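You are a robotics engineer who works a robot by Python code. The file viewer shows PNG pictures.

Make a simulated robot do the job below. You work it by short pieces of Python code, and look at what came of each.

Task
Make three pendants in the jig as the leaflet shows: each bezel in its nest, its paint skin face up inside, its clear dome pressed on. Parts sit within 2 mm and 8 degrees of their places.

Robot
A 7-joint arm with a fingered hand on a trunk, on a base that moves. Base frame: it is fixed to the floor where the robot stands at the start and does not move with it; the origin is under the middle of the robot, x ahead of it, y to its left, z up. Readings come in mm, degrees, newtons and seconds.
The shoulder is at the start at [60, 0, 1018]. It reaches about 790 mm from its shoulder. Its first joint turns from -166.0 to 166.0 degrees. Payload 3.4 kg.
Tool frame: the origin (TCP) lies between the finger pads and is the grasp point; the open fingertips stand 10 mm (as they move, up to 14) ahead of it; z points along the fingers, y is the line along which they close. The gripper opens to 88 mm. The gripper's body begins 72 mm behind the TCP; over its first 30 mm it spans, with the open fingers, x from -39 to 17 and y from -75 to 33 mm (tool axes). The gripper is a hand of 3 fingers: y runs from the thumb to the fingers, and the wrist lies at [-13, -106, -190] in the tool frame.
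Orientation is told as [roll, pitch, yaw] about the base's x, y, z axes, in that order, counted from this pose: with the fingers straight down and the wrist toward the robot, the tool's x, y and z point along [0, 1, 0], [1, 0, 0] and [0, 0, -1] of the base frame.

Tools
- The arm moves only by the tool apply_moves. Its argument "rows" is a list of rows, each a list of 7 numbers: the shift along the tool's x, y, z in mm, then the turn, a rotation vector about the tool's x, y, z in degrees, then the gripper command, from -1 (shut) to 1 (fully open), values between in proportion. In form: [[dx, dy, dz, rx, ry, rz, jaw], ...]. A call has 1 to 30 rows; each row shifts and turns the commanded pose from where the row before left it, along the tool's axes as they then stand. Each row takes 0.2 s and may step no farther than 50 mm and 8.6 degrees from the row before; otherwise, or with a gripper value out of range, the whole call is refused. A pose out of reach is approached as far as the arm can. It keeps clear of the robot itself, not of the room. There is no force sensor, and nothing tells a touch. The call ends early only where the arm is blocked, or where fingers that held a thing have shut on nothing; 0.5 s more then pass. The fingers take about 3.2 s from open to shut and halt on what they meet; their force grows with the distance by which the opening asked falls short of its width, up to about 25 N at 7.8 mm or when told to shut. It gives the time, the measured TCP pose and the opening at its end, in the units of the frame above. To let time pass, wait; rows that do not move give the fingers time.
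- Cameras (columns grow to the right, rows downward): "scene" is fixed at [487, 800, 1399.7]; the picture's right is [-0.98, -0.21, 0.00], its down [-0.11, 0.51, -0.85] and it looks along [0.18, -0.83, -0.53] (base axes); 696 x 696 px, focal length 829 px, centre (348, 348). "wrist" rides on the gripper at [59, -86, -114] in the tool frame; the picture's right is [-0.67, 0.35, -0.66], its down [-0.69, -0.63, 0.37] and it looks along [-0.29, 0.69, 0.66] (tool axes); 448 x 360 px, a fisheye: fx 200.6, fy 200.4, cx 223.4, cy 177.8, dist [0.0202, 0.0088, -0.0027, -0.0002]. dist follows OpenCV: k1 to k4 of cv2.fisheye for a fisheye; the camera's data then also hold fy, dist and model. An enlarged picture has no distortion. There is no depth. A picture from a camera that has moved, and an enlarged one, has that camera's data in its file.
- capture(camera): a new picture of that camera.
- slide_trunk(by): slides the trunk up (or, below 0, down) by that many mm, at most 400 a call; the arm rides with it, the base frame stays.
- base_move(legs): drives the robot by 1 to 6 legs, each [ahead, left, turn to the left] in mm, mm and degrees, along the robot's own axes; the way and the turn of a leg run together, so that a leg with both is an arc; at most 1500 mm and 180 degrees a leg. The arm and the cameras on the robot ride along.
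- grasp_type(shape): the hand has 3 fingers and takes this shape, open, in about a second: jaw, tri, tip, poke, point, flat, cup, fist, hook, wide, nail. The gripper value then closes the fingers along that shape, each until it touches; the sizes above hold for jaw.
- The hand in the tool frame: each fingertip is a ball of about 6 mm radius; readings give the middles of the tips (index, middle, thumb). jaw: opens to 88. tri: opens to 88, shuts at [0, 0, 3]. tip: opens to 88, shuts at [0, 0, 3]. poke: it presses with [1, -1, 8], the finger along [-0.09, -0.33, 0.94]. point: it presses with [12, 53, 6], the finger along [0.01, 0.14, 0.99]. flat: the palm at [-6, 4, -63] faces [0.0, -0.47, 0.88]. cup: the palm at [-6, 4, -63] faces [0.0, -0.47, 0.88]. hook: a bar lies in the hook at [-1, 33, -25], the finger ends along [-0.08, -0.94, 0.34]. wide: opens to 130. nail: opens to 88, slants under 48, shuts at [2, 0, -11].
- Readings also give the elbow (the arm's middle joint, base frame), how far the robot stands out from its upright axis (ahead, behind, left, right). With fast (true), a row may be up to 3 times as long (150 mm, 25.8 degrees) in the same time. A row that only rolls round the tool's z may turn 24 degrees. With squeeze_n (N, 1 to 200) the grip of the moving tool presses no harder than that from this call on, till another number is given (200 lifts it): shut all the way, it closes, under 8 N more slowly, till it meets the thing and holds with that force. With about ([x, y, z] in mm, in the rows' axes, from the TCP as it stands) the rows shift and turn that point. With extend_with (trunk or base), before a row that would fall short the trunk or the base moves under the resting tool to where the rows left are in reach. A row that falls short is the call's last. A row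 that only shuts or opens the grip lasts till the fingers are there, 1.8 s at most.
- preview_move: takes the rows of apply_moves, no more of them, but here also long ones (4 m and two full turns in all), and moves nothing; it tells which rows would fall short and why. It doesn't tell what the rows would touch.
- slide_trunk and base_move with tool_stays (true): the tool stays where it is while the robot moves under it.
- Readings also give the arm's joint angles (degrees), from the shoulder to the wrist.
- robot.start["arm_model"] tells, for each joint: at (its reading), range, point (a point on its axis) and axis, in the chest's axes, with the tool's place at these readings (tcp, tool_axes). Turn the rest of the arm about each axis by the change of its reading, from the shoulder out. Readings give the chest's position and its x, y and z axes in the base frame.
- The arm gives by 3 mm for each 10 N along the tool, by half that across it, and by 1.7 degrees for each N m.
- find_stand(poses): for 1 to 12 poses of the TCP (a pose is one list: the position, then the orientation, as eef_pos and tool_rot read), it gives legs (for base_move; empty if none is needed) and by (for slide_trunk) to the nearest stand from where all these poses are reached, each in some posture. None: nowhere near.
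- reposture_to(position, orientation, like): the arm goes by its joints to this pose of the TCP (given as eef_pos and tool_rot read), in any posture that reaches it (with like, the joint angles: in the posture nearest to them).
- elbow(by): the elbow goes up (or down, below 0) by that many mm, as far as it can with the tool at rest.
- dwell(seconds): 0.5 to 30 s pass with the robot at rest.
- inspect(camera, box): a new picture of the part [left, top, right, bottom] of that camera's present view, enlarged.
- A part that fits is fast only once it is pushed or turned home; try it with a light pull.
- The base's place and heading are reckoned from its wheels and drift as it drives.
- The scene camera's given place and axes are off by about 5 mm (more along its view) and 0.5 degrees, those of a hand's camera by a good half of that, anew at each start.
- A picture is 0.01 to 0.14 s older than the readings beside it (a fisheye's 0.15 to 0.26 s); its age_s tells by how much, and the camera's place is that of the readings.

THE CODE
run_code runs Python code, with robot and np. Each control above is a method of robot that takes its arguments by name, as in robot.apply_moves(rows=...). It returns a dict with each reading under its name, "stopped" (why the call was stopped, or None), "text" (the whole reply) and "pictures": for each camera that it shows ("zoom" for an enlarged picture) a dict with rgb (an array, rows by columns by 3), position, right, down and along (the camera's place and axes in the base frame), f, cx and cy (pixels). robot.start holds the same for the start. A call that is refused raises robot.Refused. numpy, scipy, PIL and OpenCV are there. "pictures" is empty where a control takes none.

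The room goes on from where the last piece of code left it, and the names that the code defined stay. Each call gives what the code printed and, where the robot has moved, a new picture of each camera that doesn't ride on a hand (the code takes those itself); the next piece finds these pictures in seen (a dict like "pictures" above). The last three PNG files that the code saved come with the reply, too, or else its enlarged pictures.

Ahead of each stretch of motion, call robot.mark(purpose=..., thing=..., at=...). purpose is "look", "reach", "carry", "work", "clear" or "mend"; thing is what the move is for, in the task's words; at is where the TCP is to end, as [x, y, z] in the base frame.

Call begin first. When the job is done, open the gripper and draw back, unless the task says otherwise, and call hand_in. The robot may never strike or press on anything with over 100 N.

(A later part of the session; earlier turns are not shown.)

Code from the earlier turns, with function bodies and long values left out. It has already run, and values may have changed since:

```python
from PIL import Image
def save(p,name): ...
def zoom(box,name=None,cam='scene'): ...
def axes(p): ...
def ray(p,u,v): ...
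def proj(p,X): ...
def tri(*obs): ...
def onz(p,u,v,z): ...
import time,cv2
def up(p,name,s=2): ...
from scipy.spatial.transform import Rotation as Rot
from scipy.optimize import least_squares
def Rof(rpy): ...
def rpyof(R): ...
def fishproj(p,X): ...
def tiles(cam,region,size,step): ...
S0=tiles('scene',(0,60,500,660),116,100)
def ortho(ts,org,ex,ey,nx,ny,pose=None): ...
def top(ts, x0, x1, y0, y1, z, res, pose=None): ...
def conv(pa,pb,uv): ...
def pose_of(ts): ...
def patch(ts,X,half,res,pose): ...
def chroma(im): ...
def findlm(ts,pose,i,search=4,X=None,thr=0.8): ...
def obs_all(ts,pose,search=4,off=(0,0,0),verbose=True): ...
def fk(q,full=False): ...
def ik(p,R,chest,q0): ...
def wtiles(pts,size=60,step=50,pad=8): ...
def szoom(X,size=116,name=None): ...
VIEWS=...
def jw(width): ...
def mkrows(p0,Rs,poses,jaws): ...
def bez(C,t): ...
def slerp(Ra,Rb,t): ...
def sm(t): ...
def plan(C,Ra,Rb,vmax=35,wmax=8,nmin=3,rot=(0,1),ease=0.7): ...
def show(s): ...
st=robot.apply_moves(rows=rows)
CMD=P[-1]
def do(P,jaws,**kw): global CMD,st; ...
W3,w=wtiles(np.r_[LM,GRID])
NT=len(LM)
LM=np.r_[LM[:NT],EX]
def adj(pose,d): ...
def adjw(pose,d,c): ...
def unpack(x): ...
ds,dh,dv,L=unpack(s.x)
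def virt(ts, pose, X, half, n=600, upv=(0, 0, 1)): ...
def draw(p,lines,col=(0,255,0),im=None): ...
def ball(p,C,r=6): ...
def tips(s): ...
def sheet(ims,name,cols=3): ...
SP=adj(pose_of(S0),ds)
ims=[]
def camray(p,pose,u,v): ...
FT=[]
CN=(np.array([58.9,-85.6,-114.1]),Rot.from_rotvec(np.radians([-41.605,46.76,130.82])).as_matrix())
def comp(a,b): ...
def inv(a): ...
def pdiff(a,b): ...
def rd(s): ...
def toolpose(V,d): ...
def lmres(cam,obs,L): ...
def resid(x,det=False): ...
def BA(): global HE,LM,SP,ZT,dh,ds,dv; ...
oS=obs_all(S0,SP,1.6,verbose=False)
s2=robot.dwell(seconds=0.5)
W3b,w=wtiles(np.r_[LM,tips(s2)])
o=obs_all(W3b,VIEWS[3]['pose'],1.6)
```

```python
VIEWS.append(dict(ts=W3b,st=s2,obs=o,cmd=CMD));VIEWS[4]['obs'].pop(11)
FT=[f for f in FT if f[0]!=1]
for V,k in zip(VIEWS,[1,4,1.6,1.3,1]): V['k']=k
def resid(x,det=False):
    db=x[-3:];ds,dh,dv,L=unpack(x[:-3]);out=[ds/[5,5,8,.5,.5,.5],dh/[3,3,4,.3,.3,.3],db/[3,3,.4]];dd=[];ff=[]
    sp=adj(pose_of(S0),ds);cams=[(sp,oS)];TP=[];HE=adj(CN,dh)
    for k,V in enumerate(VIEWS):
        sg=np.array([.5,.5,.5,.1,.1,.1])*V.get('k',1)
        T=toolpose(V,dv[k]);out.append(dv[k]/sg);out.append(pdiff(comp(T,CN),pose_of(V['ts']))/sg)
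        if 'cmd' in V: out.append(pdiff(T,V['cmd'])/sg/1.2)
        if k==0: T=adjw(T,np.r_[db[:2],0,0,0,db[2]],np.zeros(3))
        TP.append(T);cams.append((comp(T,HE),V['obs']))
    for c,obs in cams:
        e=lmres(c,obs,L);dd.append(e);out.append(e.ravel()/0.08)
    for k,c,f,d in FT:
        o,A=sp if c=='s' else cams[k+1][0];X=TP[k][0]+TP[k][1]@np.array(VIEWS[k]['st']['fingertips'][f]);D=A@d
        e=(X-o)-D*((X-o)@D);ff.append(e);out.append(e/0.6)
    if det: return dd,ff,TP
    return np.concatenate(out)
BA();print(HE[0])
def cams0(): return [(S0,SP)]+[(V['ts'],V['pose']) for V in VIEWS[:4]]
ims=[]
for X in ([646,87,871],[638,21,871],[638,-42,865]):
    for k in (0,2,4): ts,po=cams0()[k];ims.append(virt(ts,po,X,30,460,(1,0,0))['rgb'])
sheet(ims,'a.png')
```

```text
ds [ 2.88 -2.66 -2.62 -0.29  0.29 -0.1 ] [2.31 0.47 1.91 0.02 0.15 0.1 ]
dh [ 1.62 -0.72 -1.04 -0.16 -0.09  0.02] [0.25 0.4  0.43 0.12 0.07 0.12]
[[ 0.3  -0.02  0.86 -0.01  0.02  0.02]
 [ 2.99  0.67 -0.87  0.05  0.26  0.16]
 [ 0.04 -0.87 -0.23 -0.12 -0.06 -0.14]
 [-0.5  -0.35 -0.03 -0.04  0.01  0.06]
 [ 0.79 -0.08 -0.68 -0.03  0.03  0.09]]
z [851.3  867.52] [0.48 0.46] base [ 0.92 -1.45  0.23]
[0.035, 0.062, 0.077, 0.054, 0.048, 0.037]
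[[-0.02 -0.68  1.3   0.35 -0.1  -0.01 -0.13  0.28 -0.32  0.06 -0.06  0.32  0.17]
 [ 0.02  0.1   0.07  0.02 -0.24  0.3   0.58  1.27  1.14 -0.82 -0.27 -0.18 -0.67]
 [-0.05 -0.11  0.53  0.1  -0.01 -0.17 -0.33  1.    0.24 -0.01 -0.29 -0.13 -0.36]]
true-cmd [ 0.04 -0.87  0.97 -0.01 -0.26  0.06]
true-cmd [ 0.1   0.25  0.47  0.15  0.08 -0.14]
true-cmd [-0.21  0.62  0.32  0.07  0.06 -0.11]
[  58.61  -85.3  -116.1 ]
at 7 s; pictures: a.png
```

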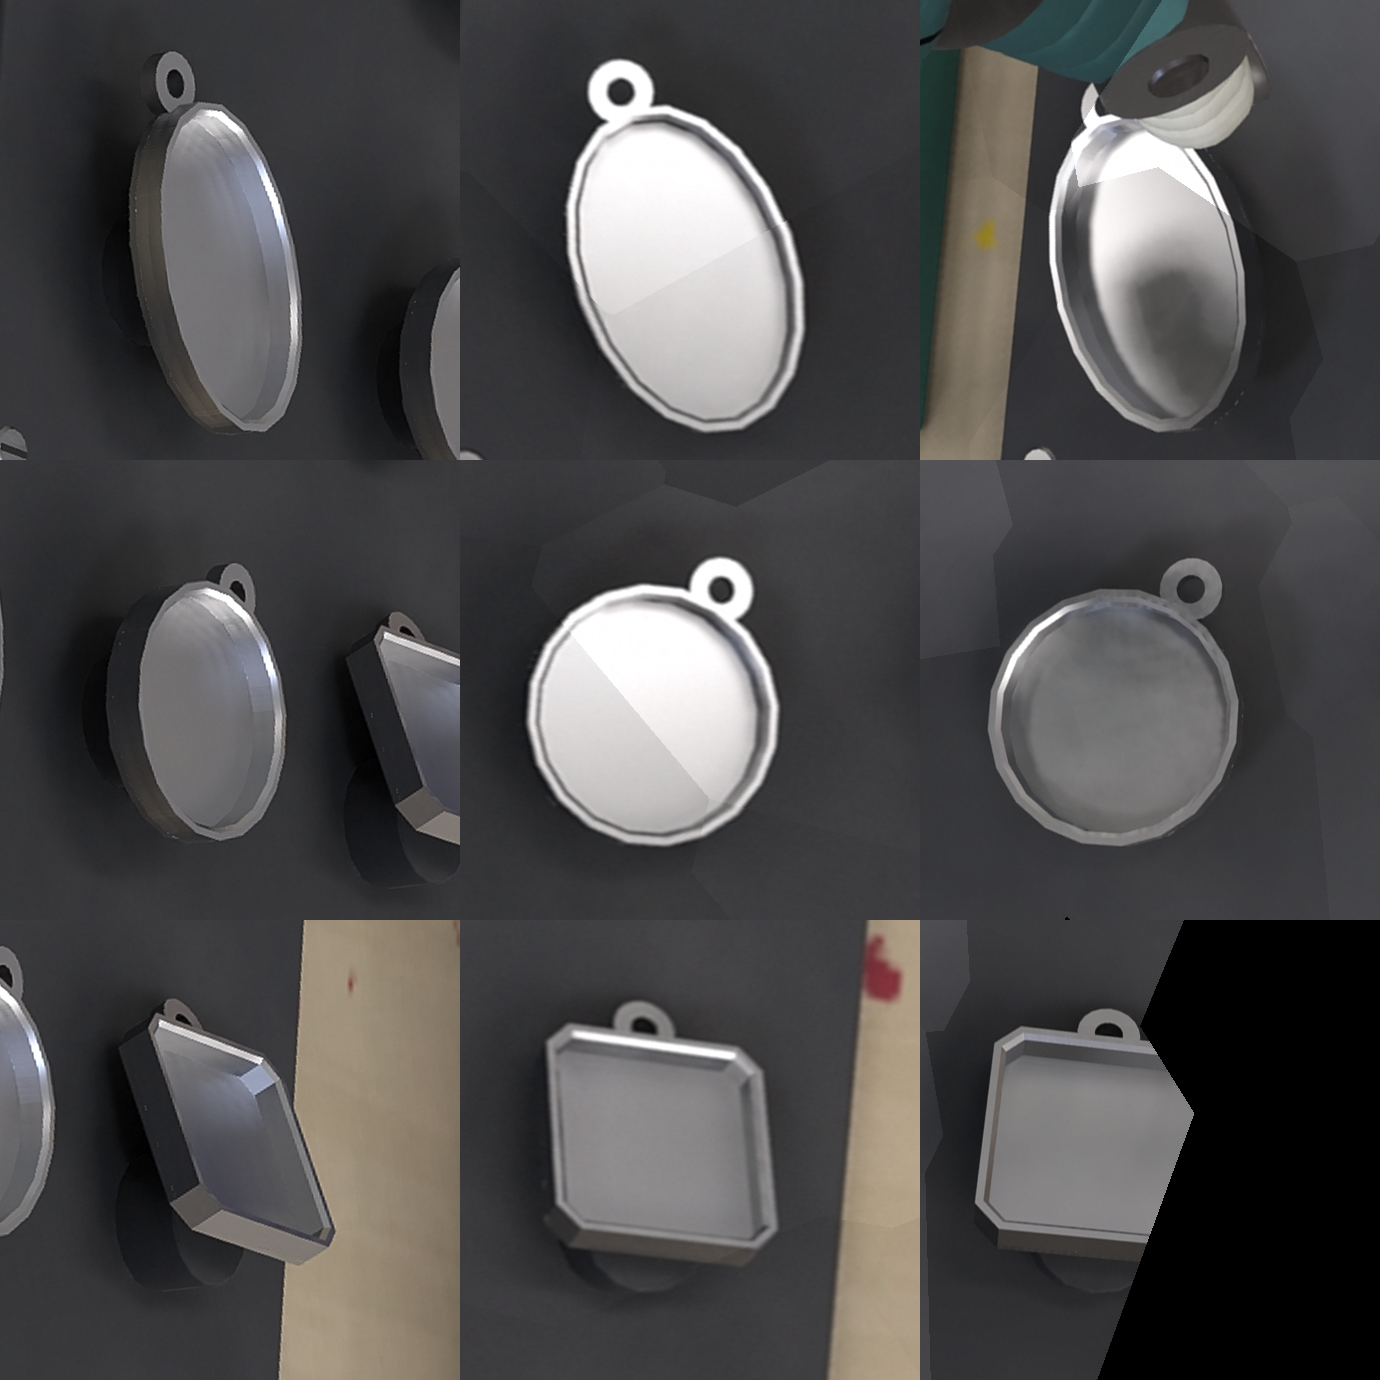

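```python
from scipy.ndimage import map_coordinates,gaussian_filter
def ell(a,b,z=0,n=80,cx=0):
    t=np.linspace(0,2*np.pi,n+1);return np.c_[cx+a*np.cos(t),b*np.sin(t),np.full(n+1,z)]
def sq(h,c,z=0,h2=None):
    g=h if h2 is None else h2
    V=np.array([[h,-g+c],[h,g-c],[h-c,g],[-h+c,g],[-h,g-c],[-h,-g+c],[-h+c,-g],[h-c,-g],[h,-g+c]]);o=[]
    for i in range(8):
        m=17 if i%2==0 else 3
        o+=[V[i]+(V[i+1]-V[i])*j/m for j in range(m)]
    o.append(V[0]);return np.c_[np.array(o),np.full(len(o),z)]
def P6(x): return (np.array(x[:3],float),Rot.from_euler('zyx',[x[5],x[4],x[3]],degrees=True).as_matrix())  # yaw first, then tilts about base axes
def to6(T): e=Rot.from_matrix(T[1]).as_euler('zyx',degrees=True);return np.r_[T[0],e[2],e[1],e[0]]
def tf(T,X): return T[0]+np.asarray(X)@T[1].T
def fit(model,x0,free,pics,ranges=(2,1.2,.7,.4,.3),pol=1,masks=None,prior=None,minG=3,verbose=True,chan=None):
    # model(x)-> list of closed ccw curves in the base frame. pol 1: bright inside, -1: dark inside, 0: any
    x=np.array(x0,float);free=list(free)
    G=[gaussian_filter((p['rgb'].astype(float).max(2) if chan is None else chan(p['rgb'].astype(float))),1.0) for p in pics]
    for rg in ranges:
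        data=[];cur=model(x)
        for ip,(p,g) in enumerate(zip(pics,G)):
            for ic,C in enumerate(cur):
                uv=proj(p,C);s=p['f']/np.linalg.norm(C.mean(0)-p['position'])
                mid=(uv[1:]+uv[:-1])/2;t=uv[1:]-uv[:-1];t/=np.linalg.norm(t,axis=1)[:,None]+1e-9;nr=np.c_[-t[:,1],t[:,0]]  # outward when seen from above
                ks=np.arange(-rg*s-1,rg*s+1.01,.25);pts=mid[:,None]+ks[None,:,None]*nr[:,None]
                v=map_coordinates(g,[pts[...,1]-.5,pts[...,0]-.5],order=1,cval=0)
                d=-(v[:,8:]-v[:,:-8])/2;kk=ks[4:-4];pl=pol[ic] if hasattr(pol,'__len__') else pol
                d=np.abs(d) if pl==0 else d*pl
                j=(d*np.exp(-.5*(kk/(rg*s*1.2))**2)).argmax(1);ok=(d[np.arange(len(j)),j]>minG)&(j>0)&(j<len(kk)-1)&(v.min(1)>3)
                if masks is not None: ok&=masks(ip,ic,(C[1:]+C[:-1])/2,mid,x)
                data.append((ip,ic,ok,mid+kk[j][:,None]*nr,nr,s))
        def f(y):
            xx=x.copy();xx[free]=y;cur=model(xx);o=[]
            for ip,ic,ok,q,nr,s in data:
                uv=proj(pics[ip],cur[ic]);o.append(((((uv[1:]+uv[:-1])/2-q)*nr).sum(1)/s)[ok])
            if prior is not None: o.append(prior(xx))
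            return np.concatenate(o+[1e-3*(y-x[free])])
        r=least_squares(f,x[free],loss='cauchy',f_scale=max(.1,rg/4));x[free]=r.x
    if verbose: print(x,'med',np.median(np.abs(r.fun)).round(3),'n',len(r.fun))
    return x
def pics_at(X,half,cams,n=460): return [virt(ts,po,X,half,n,(1,0,0)) for ts,po in cams]
m_ovb=lambda x:[tf(P6(x),ell(x[6],x[7])),tf(P6(x),ell(x[9],x[9],x[10],24,x[8]))]
m_rb=lambda x:[tf(P6(x),ell(x[6],x[6])),tf(P6(x),ell(x[9],x[9],x[10],24,x[8]))]
m_sqb=lambda x:[tf(P6(x),sq(x[6],x[7])),tf(P6(x),ell(x[9],x[9],x[10],24,x[8]))]
pa=pics_at([641,87.5,872],30,cams0());pb=pics_at([635,25,872],30,cams0());pc=pics_at([638,-42,865],30,cams0())
print(tri((pc[0],158,94),(pc[2],86,122),(pc[4],73,124)),tri((pc[0],198,266),(pc[2],95,283),(pc[4],56,283)),tri((pc[0],334,311),(pc[2],317,305)))
PT={}
PT['ovb']=fit(m_ovb,[641,87.5,872,0,0,19,22,14.5,25,4,-3.5],[0,1,2,3,4,5,6,7,8,9,10],pa)
PT['rb']=fit(m_rb,[635,25,872,0,0,-30,17,17,20,4,-3.5],[0,1,2,3,4,5,6,8,9,10],pb)
sheet([draw(p,m_ovb(PT['ovb'])) for p in pa[::2]]+[draw(p,m_rb(PT['rb'])) for p in pb[::2]],'a.png')
```

```text
(array([651.51, -21.05, 867.2 ]), [1.245750171449367, 0.6035068048115723, 0.7298852172712414]) (array([629.83, -19.14, 874.72]), [0.23986289914112566, 0.15170115269853648, 0.15225126661258567]) (array([627.53, -48.96, 876.58]), [0.2548307034309088, 0.25483070343104186])
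[640.96  87.64 871.84  -0.06  -0.04  19.21  21.86  14.39  24.79   4.26  -3.18] med 0.037 n 478
[634.58  26.09 871.87   0.02  -0.1  -30.86  16.85  17.    19.78   4.27  -3.17] med 0.037 n 493
at 7 s; pictures: a.png
```

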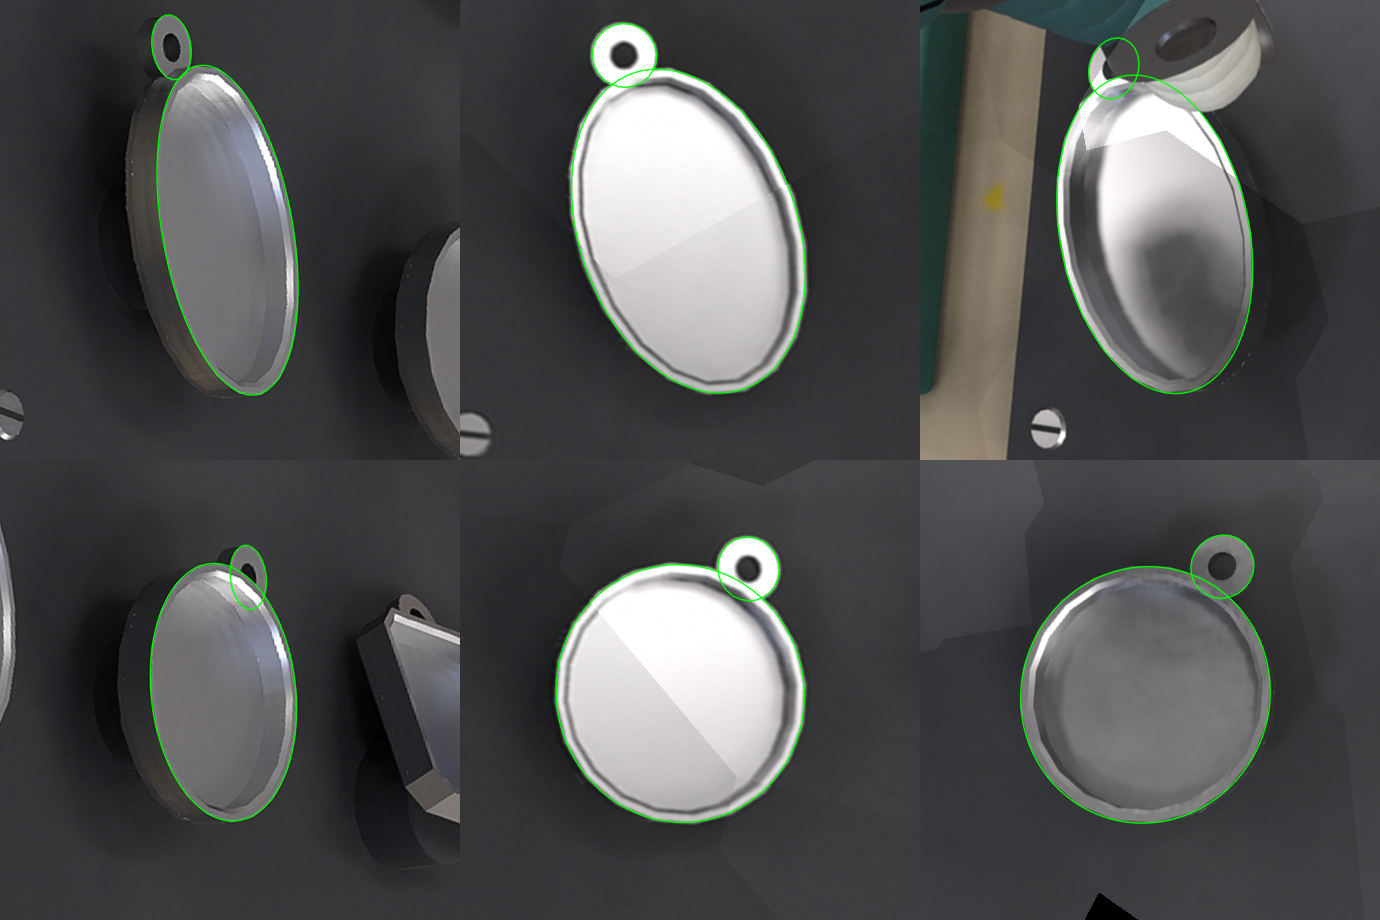

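```python
pc=pics_at([640,-36,871],30,cams0())
PT['sqb']=fit(m_sqb,[639,-36.5,871,0,23,-4,15.5,3,18.5,4.26,-3.17],[0,1,2,3,4,5,6,7,8],pc)
m_sq=lambda x:[tf(P6(x),sq(x[6],x[7]))]
m_el=lambda x:[tf(P6(x),ell(x[6],x[7]))]
m_ci=lambda x:[tf(P6(x),ell(x[6],x[6]))]
p1=pics_at([710,82,867],25,cams0());p2=pics_at([705,20,867],25,cams0());p3=pics_at([697,-32,864],25,cams0())
PT['sqs']=fit(m_sq,[710,82,867.5,0,0,15,13.3,2],range(8),p1)
PT['ovs']=fit(m_el,[705,20,867.5,0,0,28,19.5,12],range(8),p2)
PT['rs']=fit(m_ci,[697,-32,864,-25,0,0,14.5],[0,1,2,3,4,6],p3,ranges=(3,2,1.2,.7,.4,.3))
sheet([draw(p,m_sqb(PT['sqb'])) for p in (pc[0],pc[2],pc[3])]+[draw(p1[0],m_sq(PT['sqs'])),draw(p2[0],m_el(PT['ovs'])),draw(p3[0],m_ci(PT['rs']))]+[draw(p1[3],m_sq(PT['sqs'])),draw(p2[3],m_el(PT['ovs'])),draw(p3[3],m_ci(PT['rs']))],'a.png')
def enh(im):
    g=im.astype(float);lo,hi=np.percentile(g,[1,99.5]);return np.clip((g-lo)/(hi-lo)*255,0,255).astype('uint8')
sheet([enh(top(ts,630,720,130,345,865,0.18,po)) for ts,po in (cams0()[0],cams0()[2],cams0()[3])],'b.png',1)
```

```text
[639.24 -35.24 871.15  -1.01  24.51  -5.86  14.99   3.16  17.87   4.26  -3.17] med 0.03 n 401
[708.52  80.65 866.88   0.72  -2.32  14.07  13.16   2.15] med 0.034 n 389
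[703.22  19.92 867.51  -0.39   0.09  34.7   18.51  12.4 ] med 0.07 n 321
[694.14 -31.87 865.94 -30.72  -3.17   0.    15.08] med 0.051 n 356
at 7 s; pictures: a.png, b.png
```

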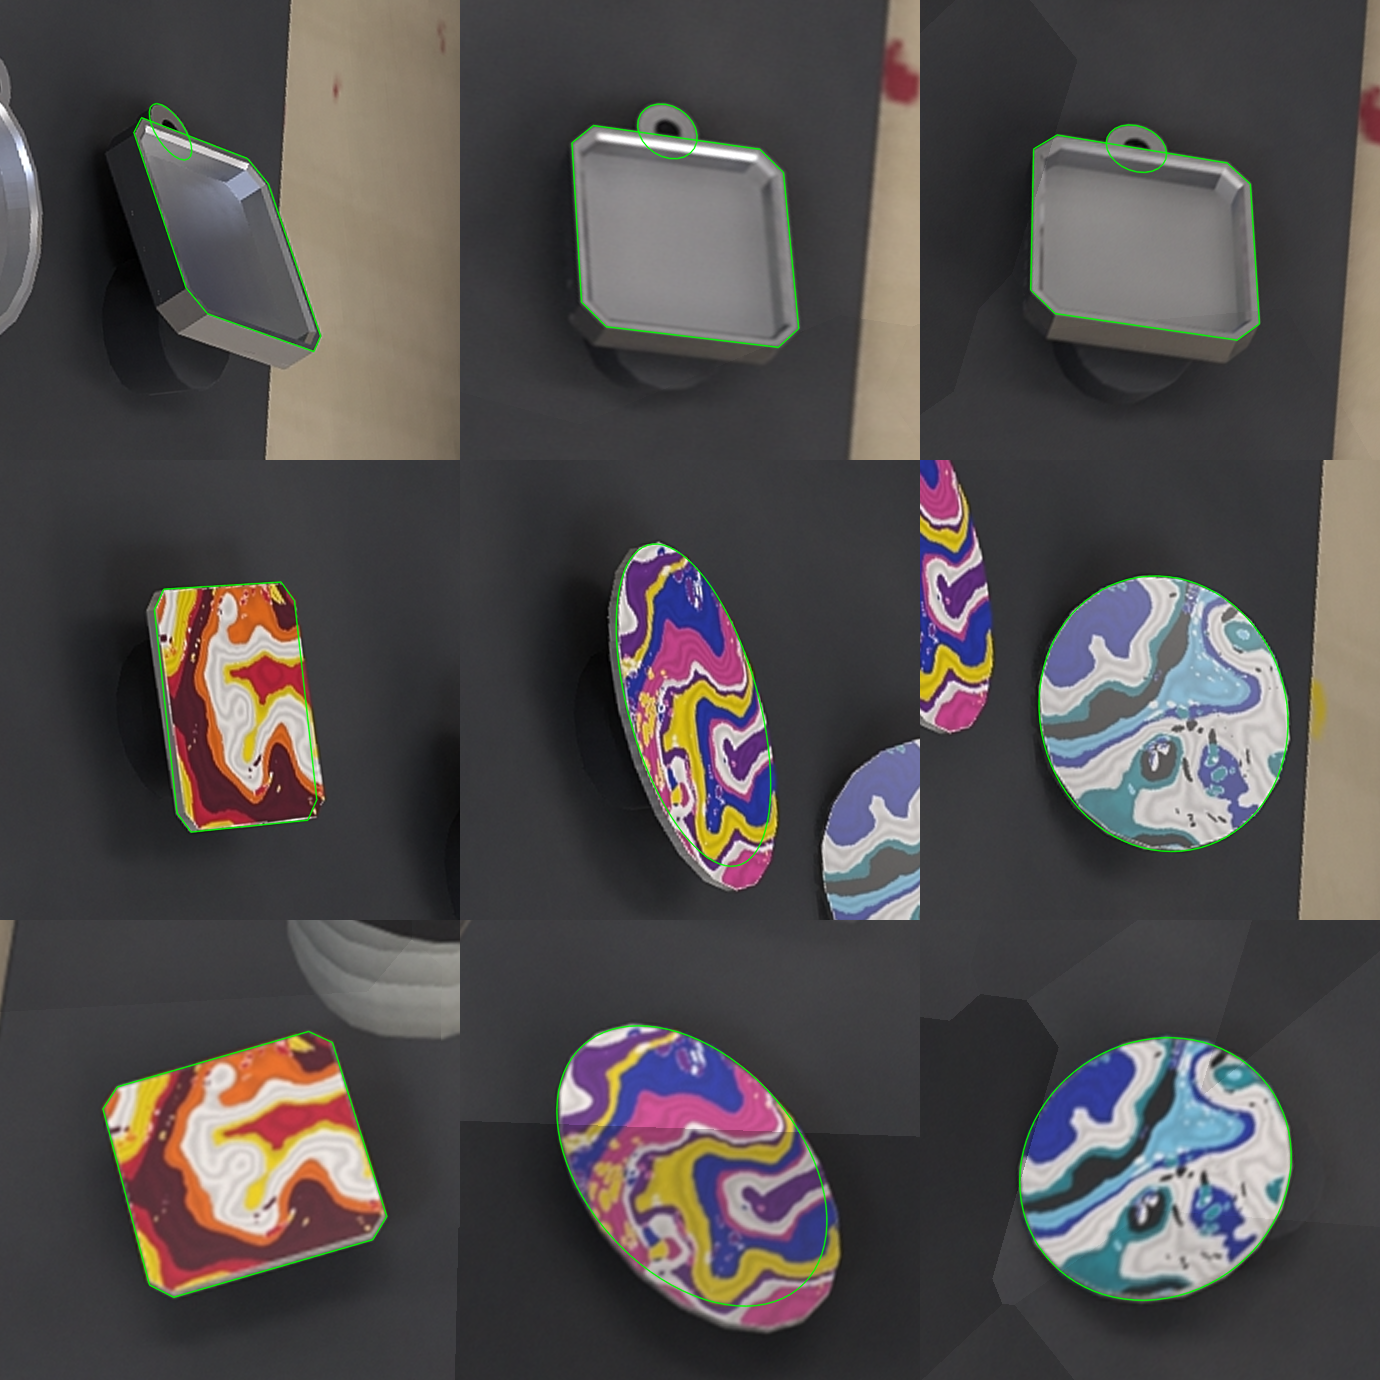

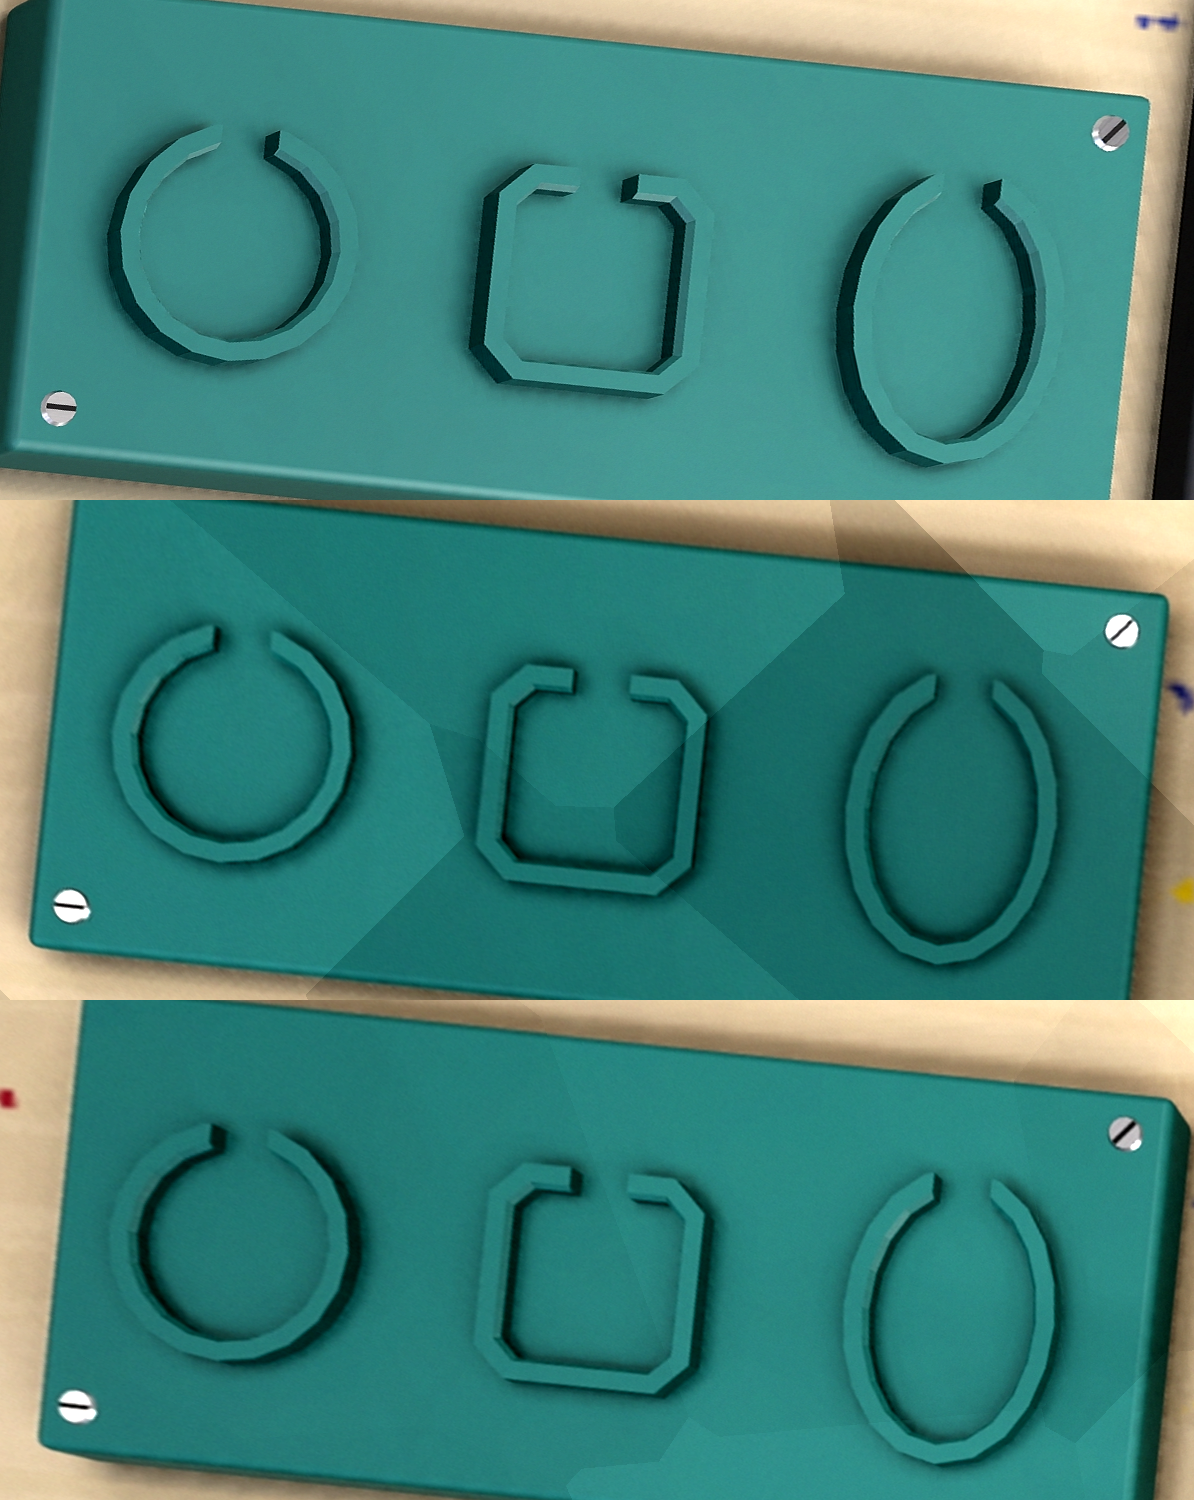

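```python
m_nr=lambda x:[tf(P6(x),ell(x[6],x[6])),tf(P6(x),ell(x[6]-x[8],x[6]-x[8]))]
m_no=lambda x:[tf(P6(x),ell(x[6],x[7])),tf(P6(x),ell(x[6]-x[8],x[7]-x[8]))]
m_ns=lambda x:[tf(P6(x),sq(x[6],x[7])),tf(P6(x),sq(x[6]-x[8],x[7]-x[8]*.586))]
cs=cams0()[:4]
q1=pics_at([676.3,302.9,865],30,cs);q2=pics_at([669.8,238.3,865],30,cs);q3=pics_at([662.9,174,865],30,cs)
PT['nr']=fit(m_nr,[676.3,302.9,865,0,0,-5.9,21.5,0,3.2],[0,1,2,6,8],q1,ranges=(.8,.5,.3),pol=[1,-1],minG=2)
PT['ns']=fit(m_ns,[669.8,238.3,865,0,0,-5.9,19.5,5.8,3.2],[0,1,2,5,6,7,8],q2,ranges=(.8,.5,.3),pol=[1,-1],minG=2)
PT['no']=fit(m_no,[662.9,174,865,0,0,-5.9,26.5,19,3.2],[0,1,2,5,6,7,8],q3,ranges=(.8,.5,.3),pol=[1,-1],minG=2)
sheet([draw(q[k],m(PT[n]),(255,0,0),enh(q[k]['rgb'])) for k in (0,3) for q,m,n in ((q1,m_nr,'nr'),(q2,m_ns,'ns'),(q3,m_no,'no'))],'a.png')
# mat and jig tops
m_rect=lambda x:[tf(P6(x),sq(x[6],3,0,x[7]))]
pm=[virt(ts,po,[708,20,855],150,1500,(1,0,0)) for ts,po in cams0()]
PT['mat']=fit(m_rect,[704,19,855,0,0,-5.9,107,96],[0,1,2,5,6,7],pm,ranges=(5,3,2,1,.6),pol=-1)
for n,X in dict(matA=[613,117,856],jig1=[697,144,863],jig2=[647,334,863]).items():
    pp=pics_at(X,8,cams0()[1:4],160);fit(m_ci,[*X,0,0,0,3],[0,1,2,6],pp,ranges=(3,2,1,.5))
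def notmat(f):
    m=np.median(f.reshape(-1,3),0);return 10+np.minimum(np.abs(f-m).max(2)+ (f.max(2)-f.min(2)),70)*3
TH=1.5
def sil(shape,th):
    return lambda x:[tf(P6(x),shape(x,0)),tf(P6(x),shape(x,-(x[8] if th is None else th)))]
def silmask(pics):
    def m(ip,ic,X,uv,x):
        T=P6(x);n=T[1][:,2];t=np.gradient(X,axis=0);o=np.cross(t,n);facing=((pics[ip]['position']-X)*o).sum(1)>0
        return facing if ic==1 else ~facing
    return m
s_sq=sil(lambda x,z:sq(x[6],x[7],z),None);s_el=sil(lambda x,z:ell(x[6],x[7],z),None);s_ci=sil(lambda x,z:ell(x[6],x[6],z),None)
PT['sqs']=fit(s_sq,[708.7,80.5,867.5,0,0,14,13,2,1.5],range(9),p1,masks=silmask(p1),chan=notmat)
PT['ovs']=fit(s_el,[701.5,19.3,867.5,0,0,33,20,12.4,1.5],range(9),p2,masks=silmask(p2),chan=notmat)
PT['rs']=fit(s_ci,[694.1,-31.9,866,-30.7,-3,0,15,0,1.5],[0,1,2,3,4,6],p3,masks=silmask(p3),chan=notmat)
sheet([draw(q[k],m(PT[n])) for k in (0,3) for q,m,n in ((p1,s_sq,'sqs'),(p2,s_el,'ovs'),(p3,s_ci,'rs'))],'b.png')
```

```text
[676.19 302.92 866.07   0.     0.    -5.9   21.37   0.     3.33] med 0.04 n 439
[669.54 238.33 866.07   0.     0.    -5.96  19.42   5.78   3.28] med 0.026 n 486
[662.85 173.77 866.09   0.     0.    -5.92  26.41  18.9    3.34] med 0.04 n 491
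[701.9   19.17 856.74   0.     0.    -5.9  105.04  94.78] med 0.067 n 256
[613.13 115.93 857.85   0.     0.     0.     1.35] med 0.114 n 180
[697.16 143.23 862.38   0.     0.     0.     2.84] med 0.056 n 192
[647.22 333.16 863.59   0.     0.     0.     2.83] med 0.074 n 214
[708.55  80.71 867.54  -0.12  -0.3   14.04  13.22   2.14   1.05] med 0.053 n 408
[702.13  19.15 867.6   -0.61  -0.53  34.28  20.01  12.45   1.09] med 0.051 n 406
[694.18 -31.54 866.58 -30.61  -1.02   0.    14.97   0.     1.5 ] med 0.061 n 355
at 7 s; pictures: a.png, b.png
```

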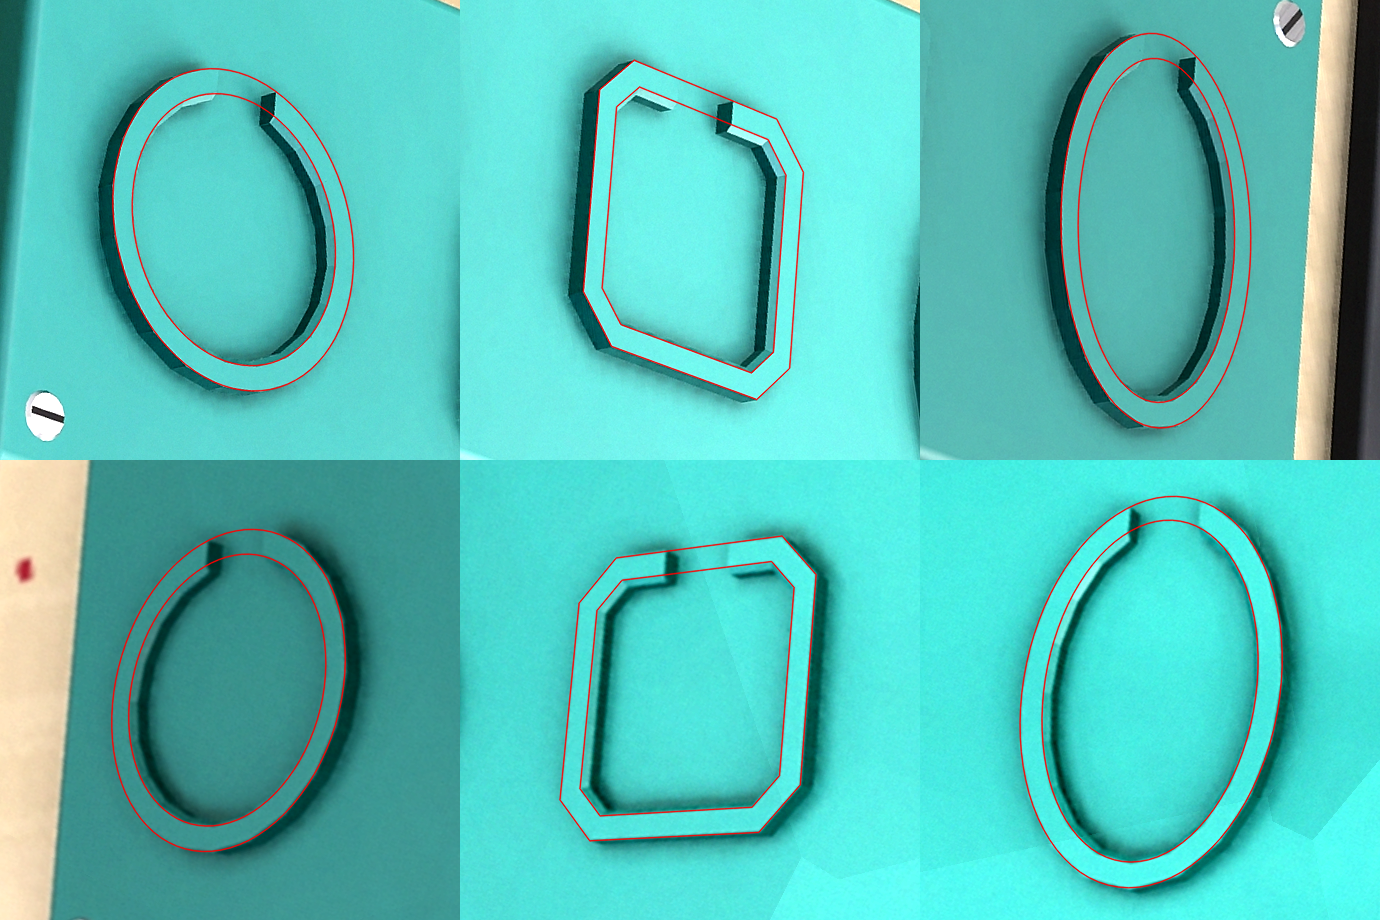

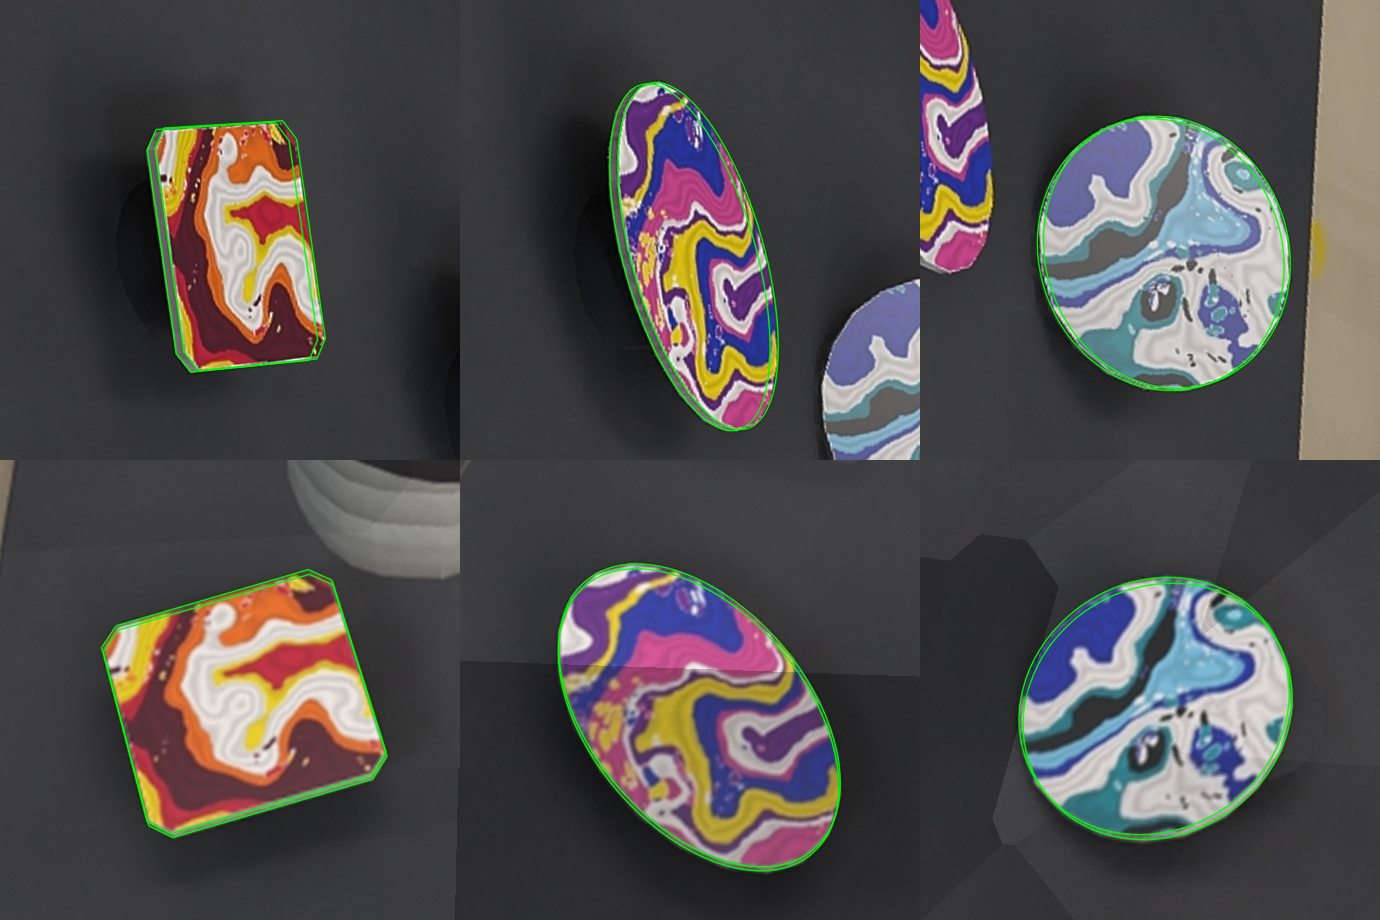

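```python
def grasp_pose(T,yaw=90,off=(-1,0,3.8)):
    R=T[1]@Rof([0,0,yaw]);return (T[0]-R@np.array(off,float),R)
def flat(x): x=np.array(x[:6]);x[3:5]=0;return P6(x)
G=grasp_pose(flat(PT['ovb']));print(G[0],rpyof(G[1]))
robot.mark(purpose='reach',thing='oval bezel',at=G[0].tolist())
P=plan([CMD[0],G[0]+[0,0,12],G[0]],CMD[1],G[1],vmax=10)
do(P+[P[-1]],jw(38))
def look(X,half=30,lm=True,tp=True):
    X=np.array(X,float);g=[X+[a,b,0] for a in np.linspace(-half,half,7) for b in np.linspace(-half,half,7)]
    ts,w=wtiles(np.r_[g,tips(st),LM[:NT] if lm else np.zeros((0,3))])
    return dict(ts=ts,w=w,s=[szoom(X)],st=st,cmd=CMD)
def avgpose(Ts,w):
    w=np.array(w,float)/sum(w);d=sum(wi*pdiff(T,Ts[0]) for wi,T in zip(w,Ts));return adjw(Ts[0],d,Ts[0][0])
def priorT(V): return avgpose([V['cmd'],rd(V['st']),comp(pose_of(V['ts']),inv(CN))],[1,1,1])
V=look(PT['ovb'][:3]);V['T']=priorT(V);V['pose']=comp(V['T'],HE);print(pdiff(V['T'],CMD))
obs_all(V['ts'],V['pose'],2)
def both(V,X,half=32,n=640): return [virt(V['s'],SP,X,half,n),virt(V['ts'],V['pose'],X,half,n)]
def tipsT(V): return tf(V['T'],V['st']['fingertips'])
pp=both(V,PT['ovb'][:3]);sheet([draw(p,m_ovb(PT['ovb'])+[ball(p,c,r) for c,r in zip(tipsT(V),(5.5,5.5,6.5))]) for p in pp],'a.png',2)
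```

```text
[640.02  87.31 875.64] [  0.     0.   109.21]
{'stopped': None, 'time': 8.5, 'eef_pos': [641.6, 87.1, 875.5], 'tool_rot': [-0.1, -0.1, 109.2], 'width': 38.2, 'fingertips': [[5.2, 24.9, 2.5], [-8.2, 24.8, 3.9], [-0.2, -26.0, 2.2]], 'joint angles': [-0.2, 28.1, -13.9, 101.3, 38.1, 77.6, -139.7]}
cmd [640.02  87.31 875.64] [  0.     0.   109.21]
[1.03 0.16 0.15 0.08 0.04 0.02]
11 0.85 [ 0.22 -1.4 ] |
at 8 s; pictures: scene, a.png
```

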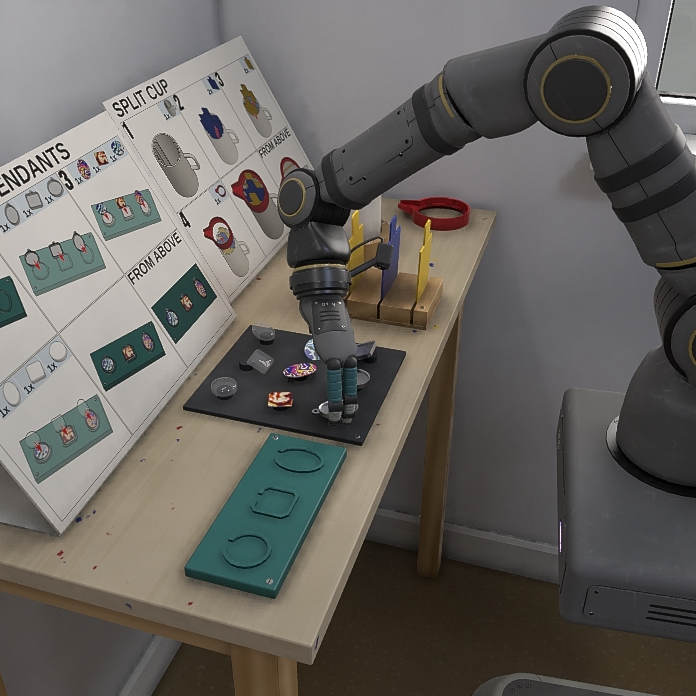

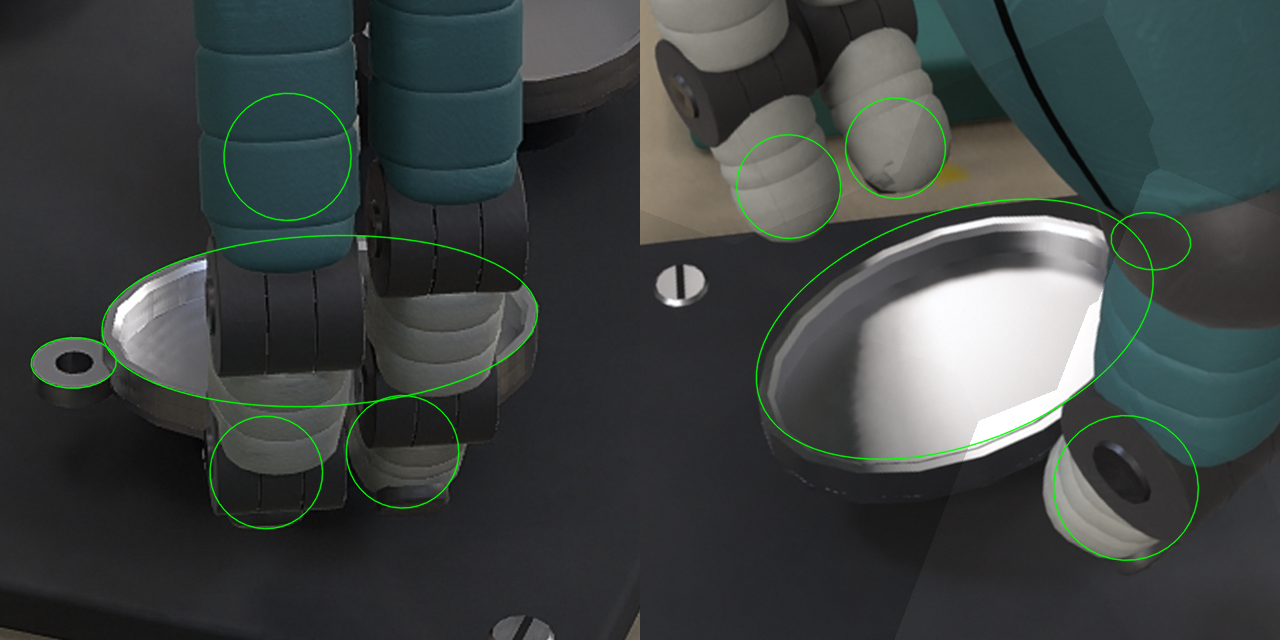

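```python
MOD=dict(ovb=m_ovb,rb=m_rb,sqb=m_sqb,nr=m_nr,ns=m_ns,no=m_no)
def edges(p,C,pol,rg,minG=3,chan=None):
    if 'g' not in p: p['g']=gaussian_filter(p['rgb'].astype(float).max(2) if chan is None else chan(p['rgb'].astype(float)),1.0)
    uv=proj(p,C);s=p['f']/np.linalg.norm(C.mean(0)-p['position'])
    mid=(uv[1:]+uv[:-1])/2;t=uv[1:]-uv[:-1];t/=np.linalg.norm(t,axis=1)[:,None]+1e-9;nr=np.c_[-t[:,1],t[:,0]]
    ks=np.arange(-rg*s-1,rg*s+1.01,.25);pts=mid[:,None]+ks[None,:,None]*nr[:,None]
    v=map_coordinates(p['g'],[pts[...,1]-.5,pts[...,0]-.5],order=1,cval=0)
    d=-(v[:,8:]-v[:,:-8])/2;kk=ks[4:-4];d=np.abs(d) if pol==0 else d*pol
    j=(d*np.exp(-.5*(kk/(rg*s*1.2))**2)).argmax(1);ok=(d[np.arange(len(j)),j]>minG)&(j>0)&(j<len(kk)-1)&(v.min(1)>3)
    return ok,mid+kk[j][:,None]*nr,nr,s
def localize(V,items,ranges=(2,1.2,.7,.4,.3),name=None,uselm=True):
    # items: list of (curves, pols, chan)
    T0=priorT(V);c0=comp(T0,HE);pics=[virt(V['ts'],c0,it[0][0].mean(0),30,460) for it in items]
    obs={}
    if uselm:
        for i in range(NT):
            r=findlm(V['ts'],c0,i,3,thr=.93)
            if r is not None: obs[i]=r[0]
    d=np.zeros(6)
    def warp(d): return comp(T0,inv(adjw(T0,d,T0[0])))
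    for rg in ranges:
        Wp=warp(d);data=[(p,C,edges(p,tf(Wp,C),pl,rg,2.5,it[2])) for p,it in zip(pics,items) for C,pl in zip(it[0],it[1])]
        def f(d):
            Wp=warp(d);o=[np.tile(d/[.6,.6,.6,.12,.12,.12]*.03,40)]
            for p,C,(ok,q,nr,s) in data:
                uv=proj(p,tf(Wp,C));o.append(((((uv[1:]+uv[:-1])/2-q)*nr).sum(1)/s)[ok])
            o.append(np.tile(lmres(comp(adjw(T0,d,T0[0]),HE),obs,LM).ravel()*.7,8))
            return np.concatenate(o)
        r=least_squares(f,d,loss='cauchy',f_scale=max(.1,rg/4));d=r.x
    V['T']=adjw(T0,d,T0[0]);V['pose']=comp(V['T'],HE)
    print('true-cmd',pdiff(V['T'],V['cmd']),'read-cmd',pdiff(T0,V['cmd'])*1.5,'med',np.median(np.abs(r.fun[240:])).round(3),[int(e[2][0].sum()) for e in data],list(obs))
    if name: sheet([draw(p,[tf(warp(d),C) for C in it[0]]) for p,it in zip(pics,items)],name)
def item(n):
    if n in('ovb','rb','sqb'): return (MOD[n](PT[n]),[1,1],None)
    if n in('nr','ns','no'): return (MOD[n](PT[n]),[1,-1],None)
def around(X,half=24,n=5): return [np.array(X[:3])+[a,b,0] for a in np.linspace(-half,half,n) for b in np.linspace(-half,half,n)]
V['ts']+=wtiles(np.array(around(PT['rb'])+around(PT['sqb'])))[0]
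localize(V,[item('ovb'),item('rb'),item('sqb')],name='a.png')
print('part in tool',comp(inv(V['T']),P6(PT['ovb']))[0])
```

```text
true-cmd [ 0.99 -0.44  3.28  0.06  0.02  0.15] read-cmd [1.54 0.23 0.22 0.12 0.06 0.02] med 0.033 [58, 1, 76, 20, 45, 14] []
part in tool [-0.21  0.73  7.08]
at 8 s; pictures: a.png
```

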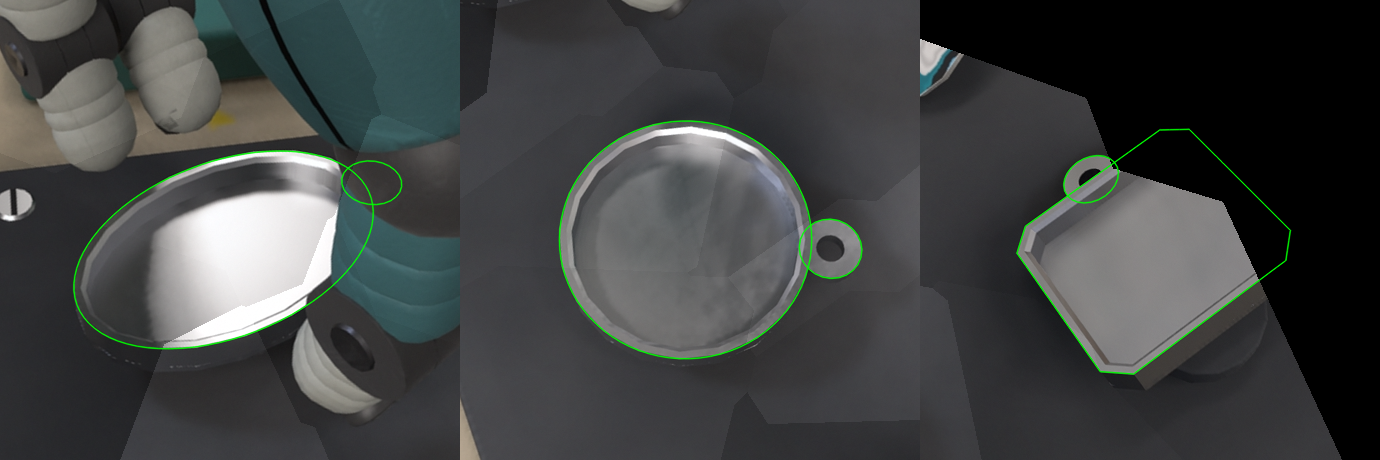

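```python
def look(X,extra=(),half=30,lm=True,wait=True):
    global st
    if wait: st=robot.dwell(seconds=0.5)
    X=np.array(X[:3],float);g=around(X,half,7)
    for n in extra: g+=around(PT[n])
    ts,w=wtiles(np.r_[g,tips(st),LM[:NT] if lm else np.zeros((0,3))])
    return dict(ts=ts,w=w,s=[szoom(X)],st=st,cmd=CMD)
V=look(PT['ovb'],['rb','sqb'],lm=False);show(st)
localize(V,[item('ovb'),item('rb'),item('sqb')])
print('part in tool',comp(inv(V['T']),P6(PT['ovb']))[0])
def balls(p,V): return [ball(p,c,r) for c,r in zip(tipsT(V),(5.5,5.5,6.5))]
pp=both(V,PT['ovb'][:3]);sheet([draw(p,m_ovb(PT['ovb'])+balls(p,V)) for p in pp],'a.png',2)
```

```text
{'stopped': None, 'time': 9.0, 'eef_pos': [641.3, 86.9, 875.6], 'tool_rot': [-0.1, -0.1, 109.3], 'width': 38.2, 'fingertips': [[5.2, 24.9, 2.5], [-8.2, 24.8, 3.9], [-0.2, -26.0, 2.2]], 'joint angles': [-0.2, 28.1, -13.9, 101.4, 38.1, 77.6, -139.8]}
true-cmd [ 0.92 -0.17  0.49  0.06 -0.    0.16] read-cmd [1.24 0.02 0.31 0.12 0.05 0.08] med 0.029 [57, 0, 75, 20, 42, 11] []
part in tool [-0.18  0.46  4.29]
at 9 s; pictures: scene, a.png
```

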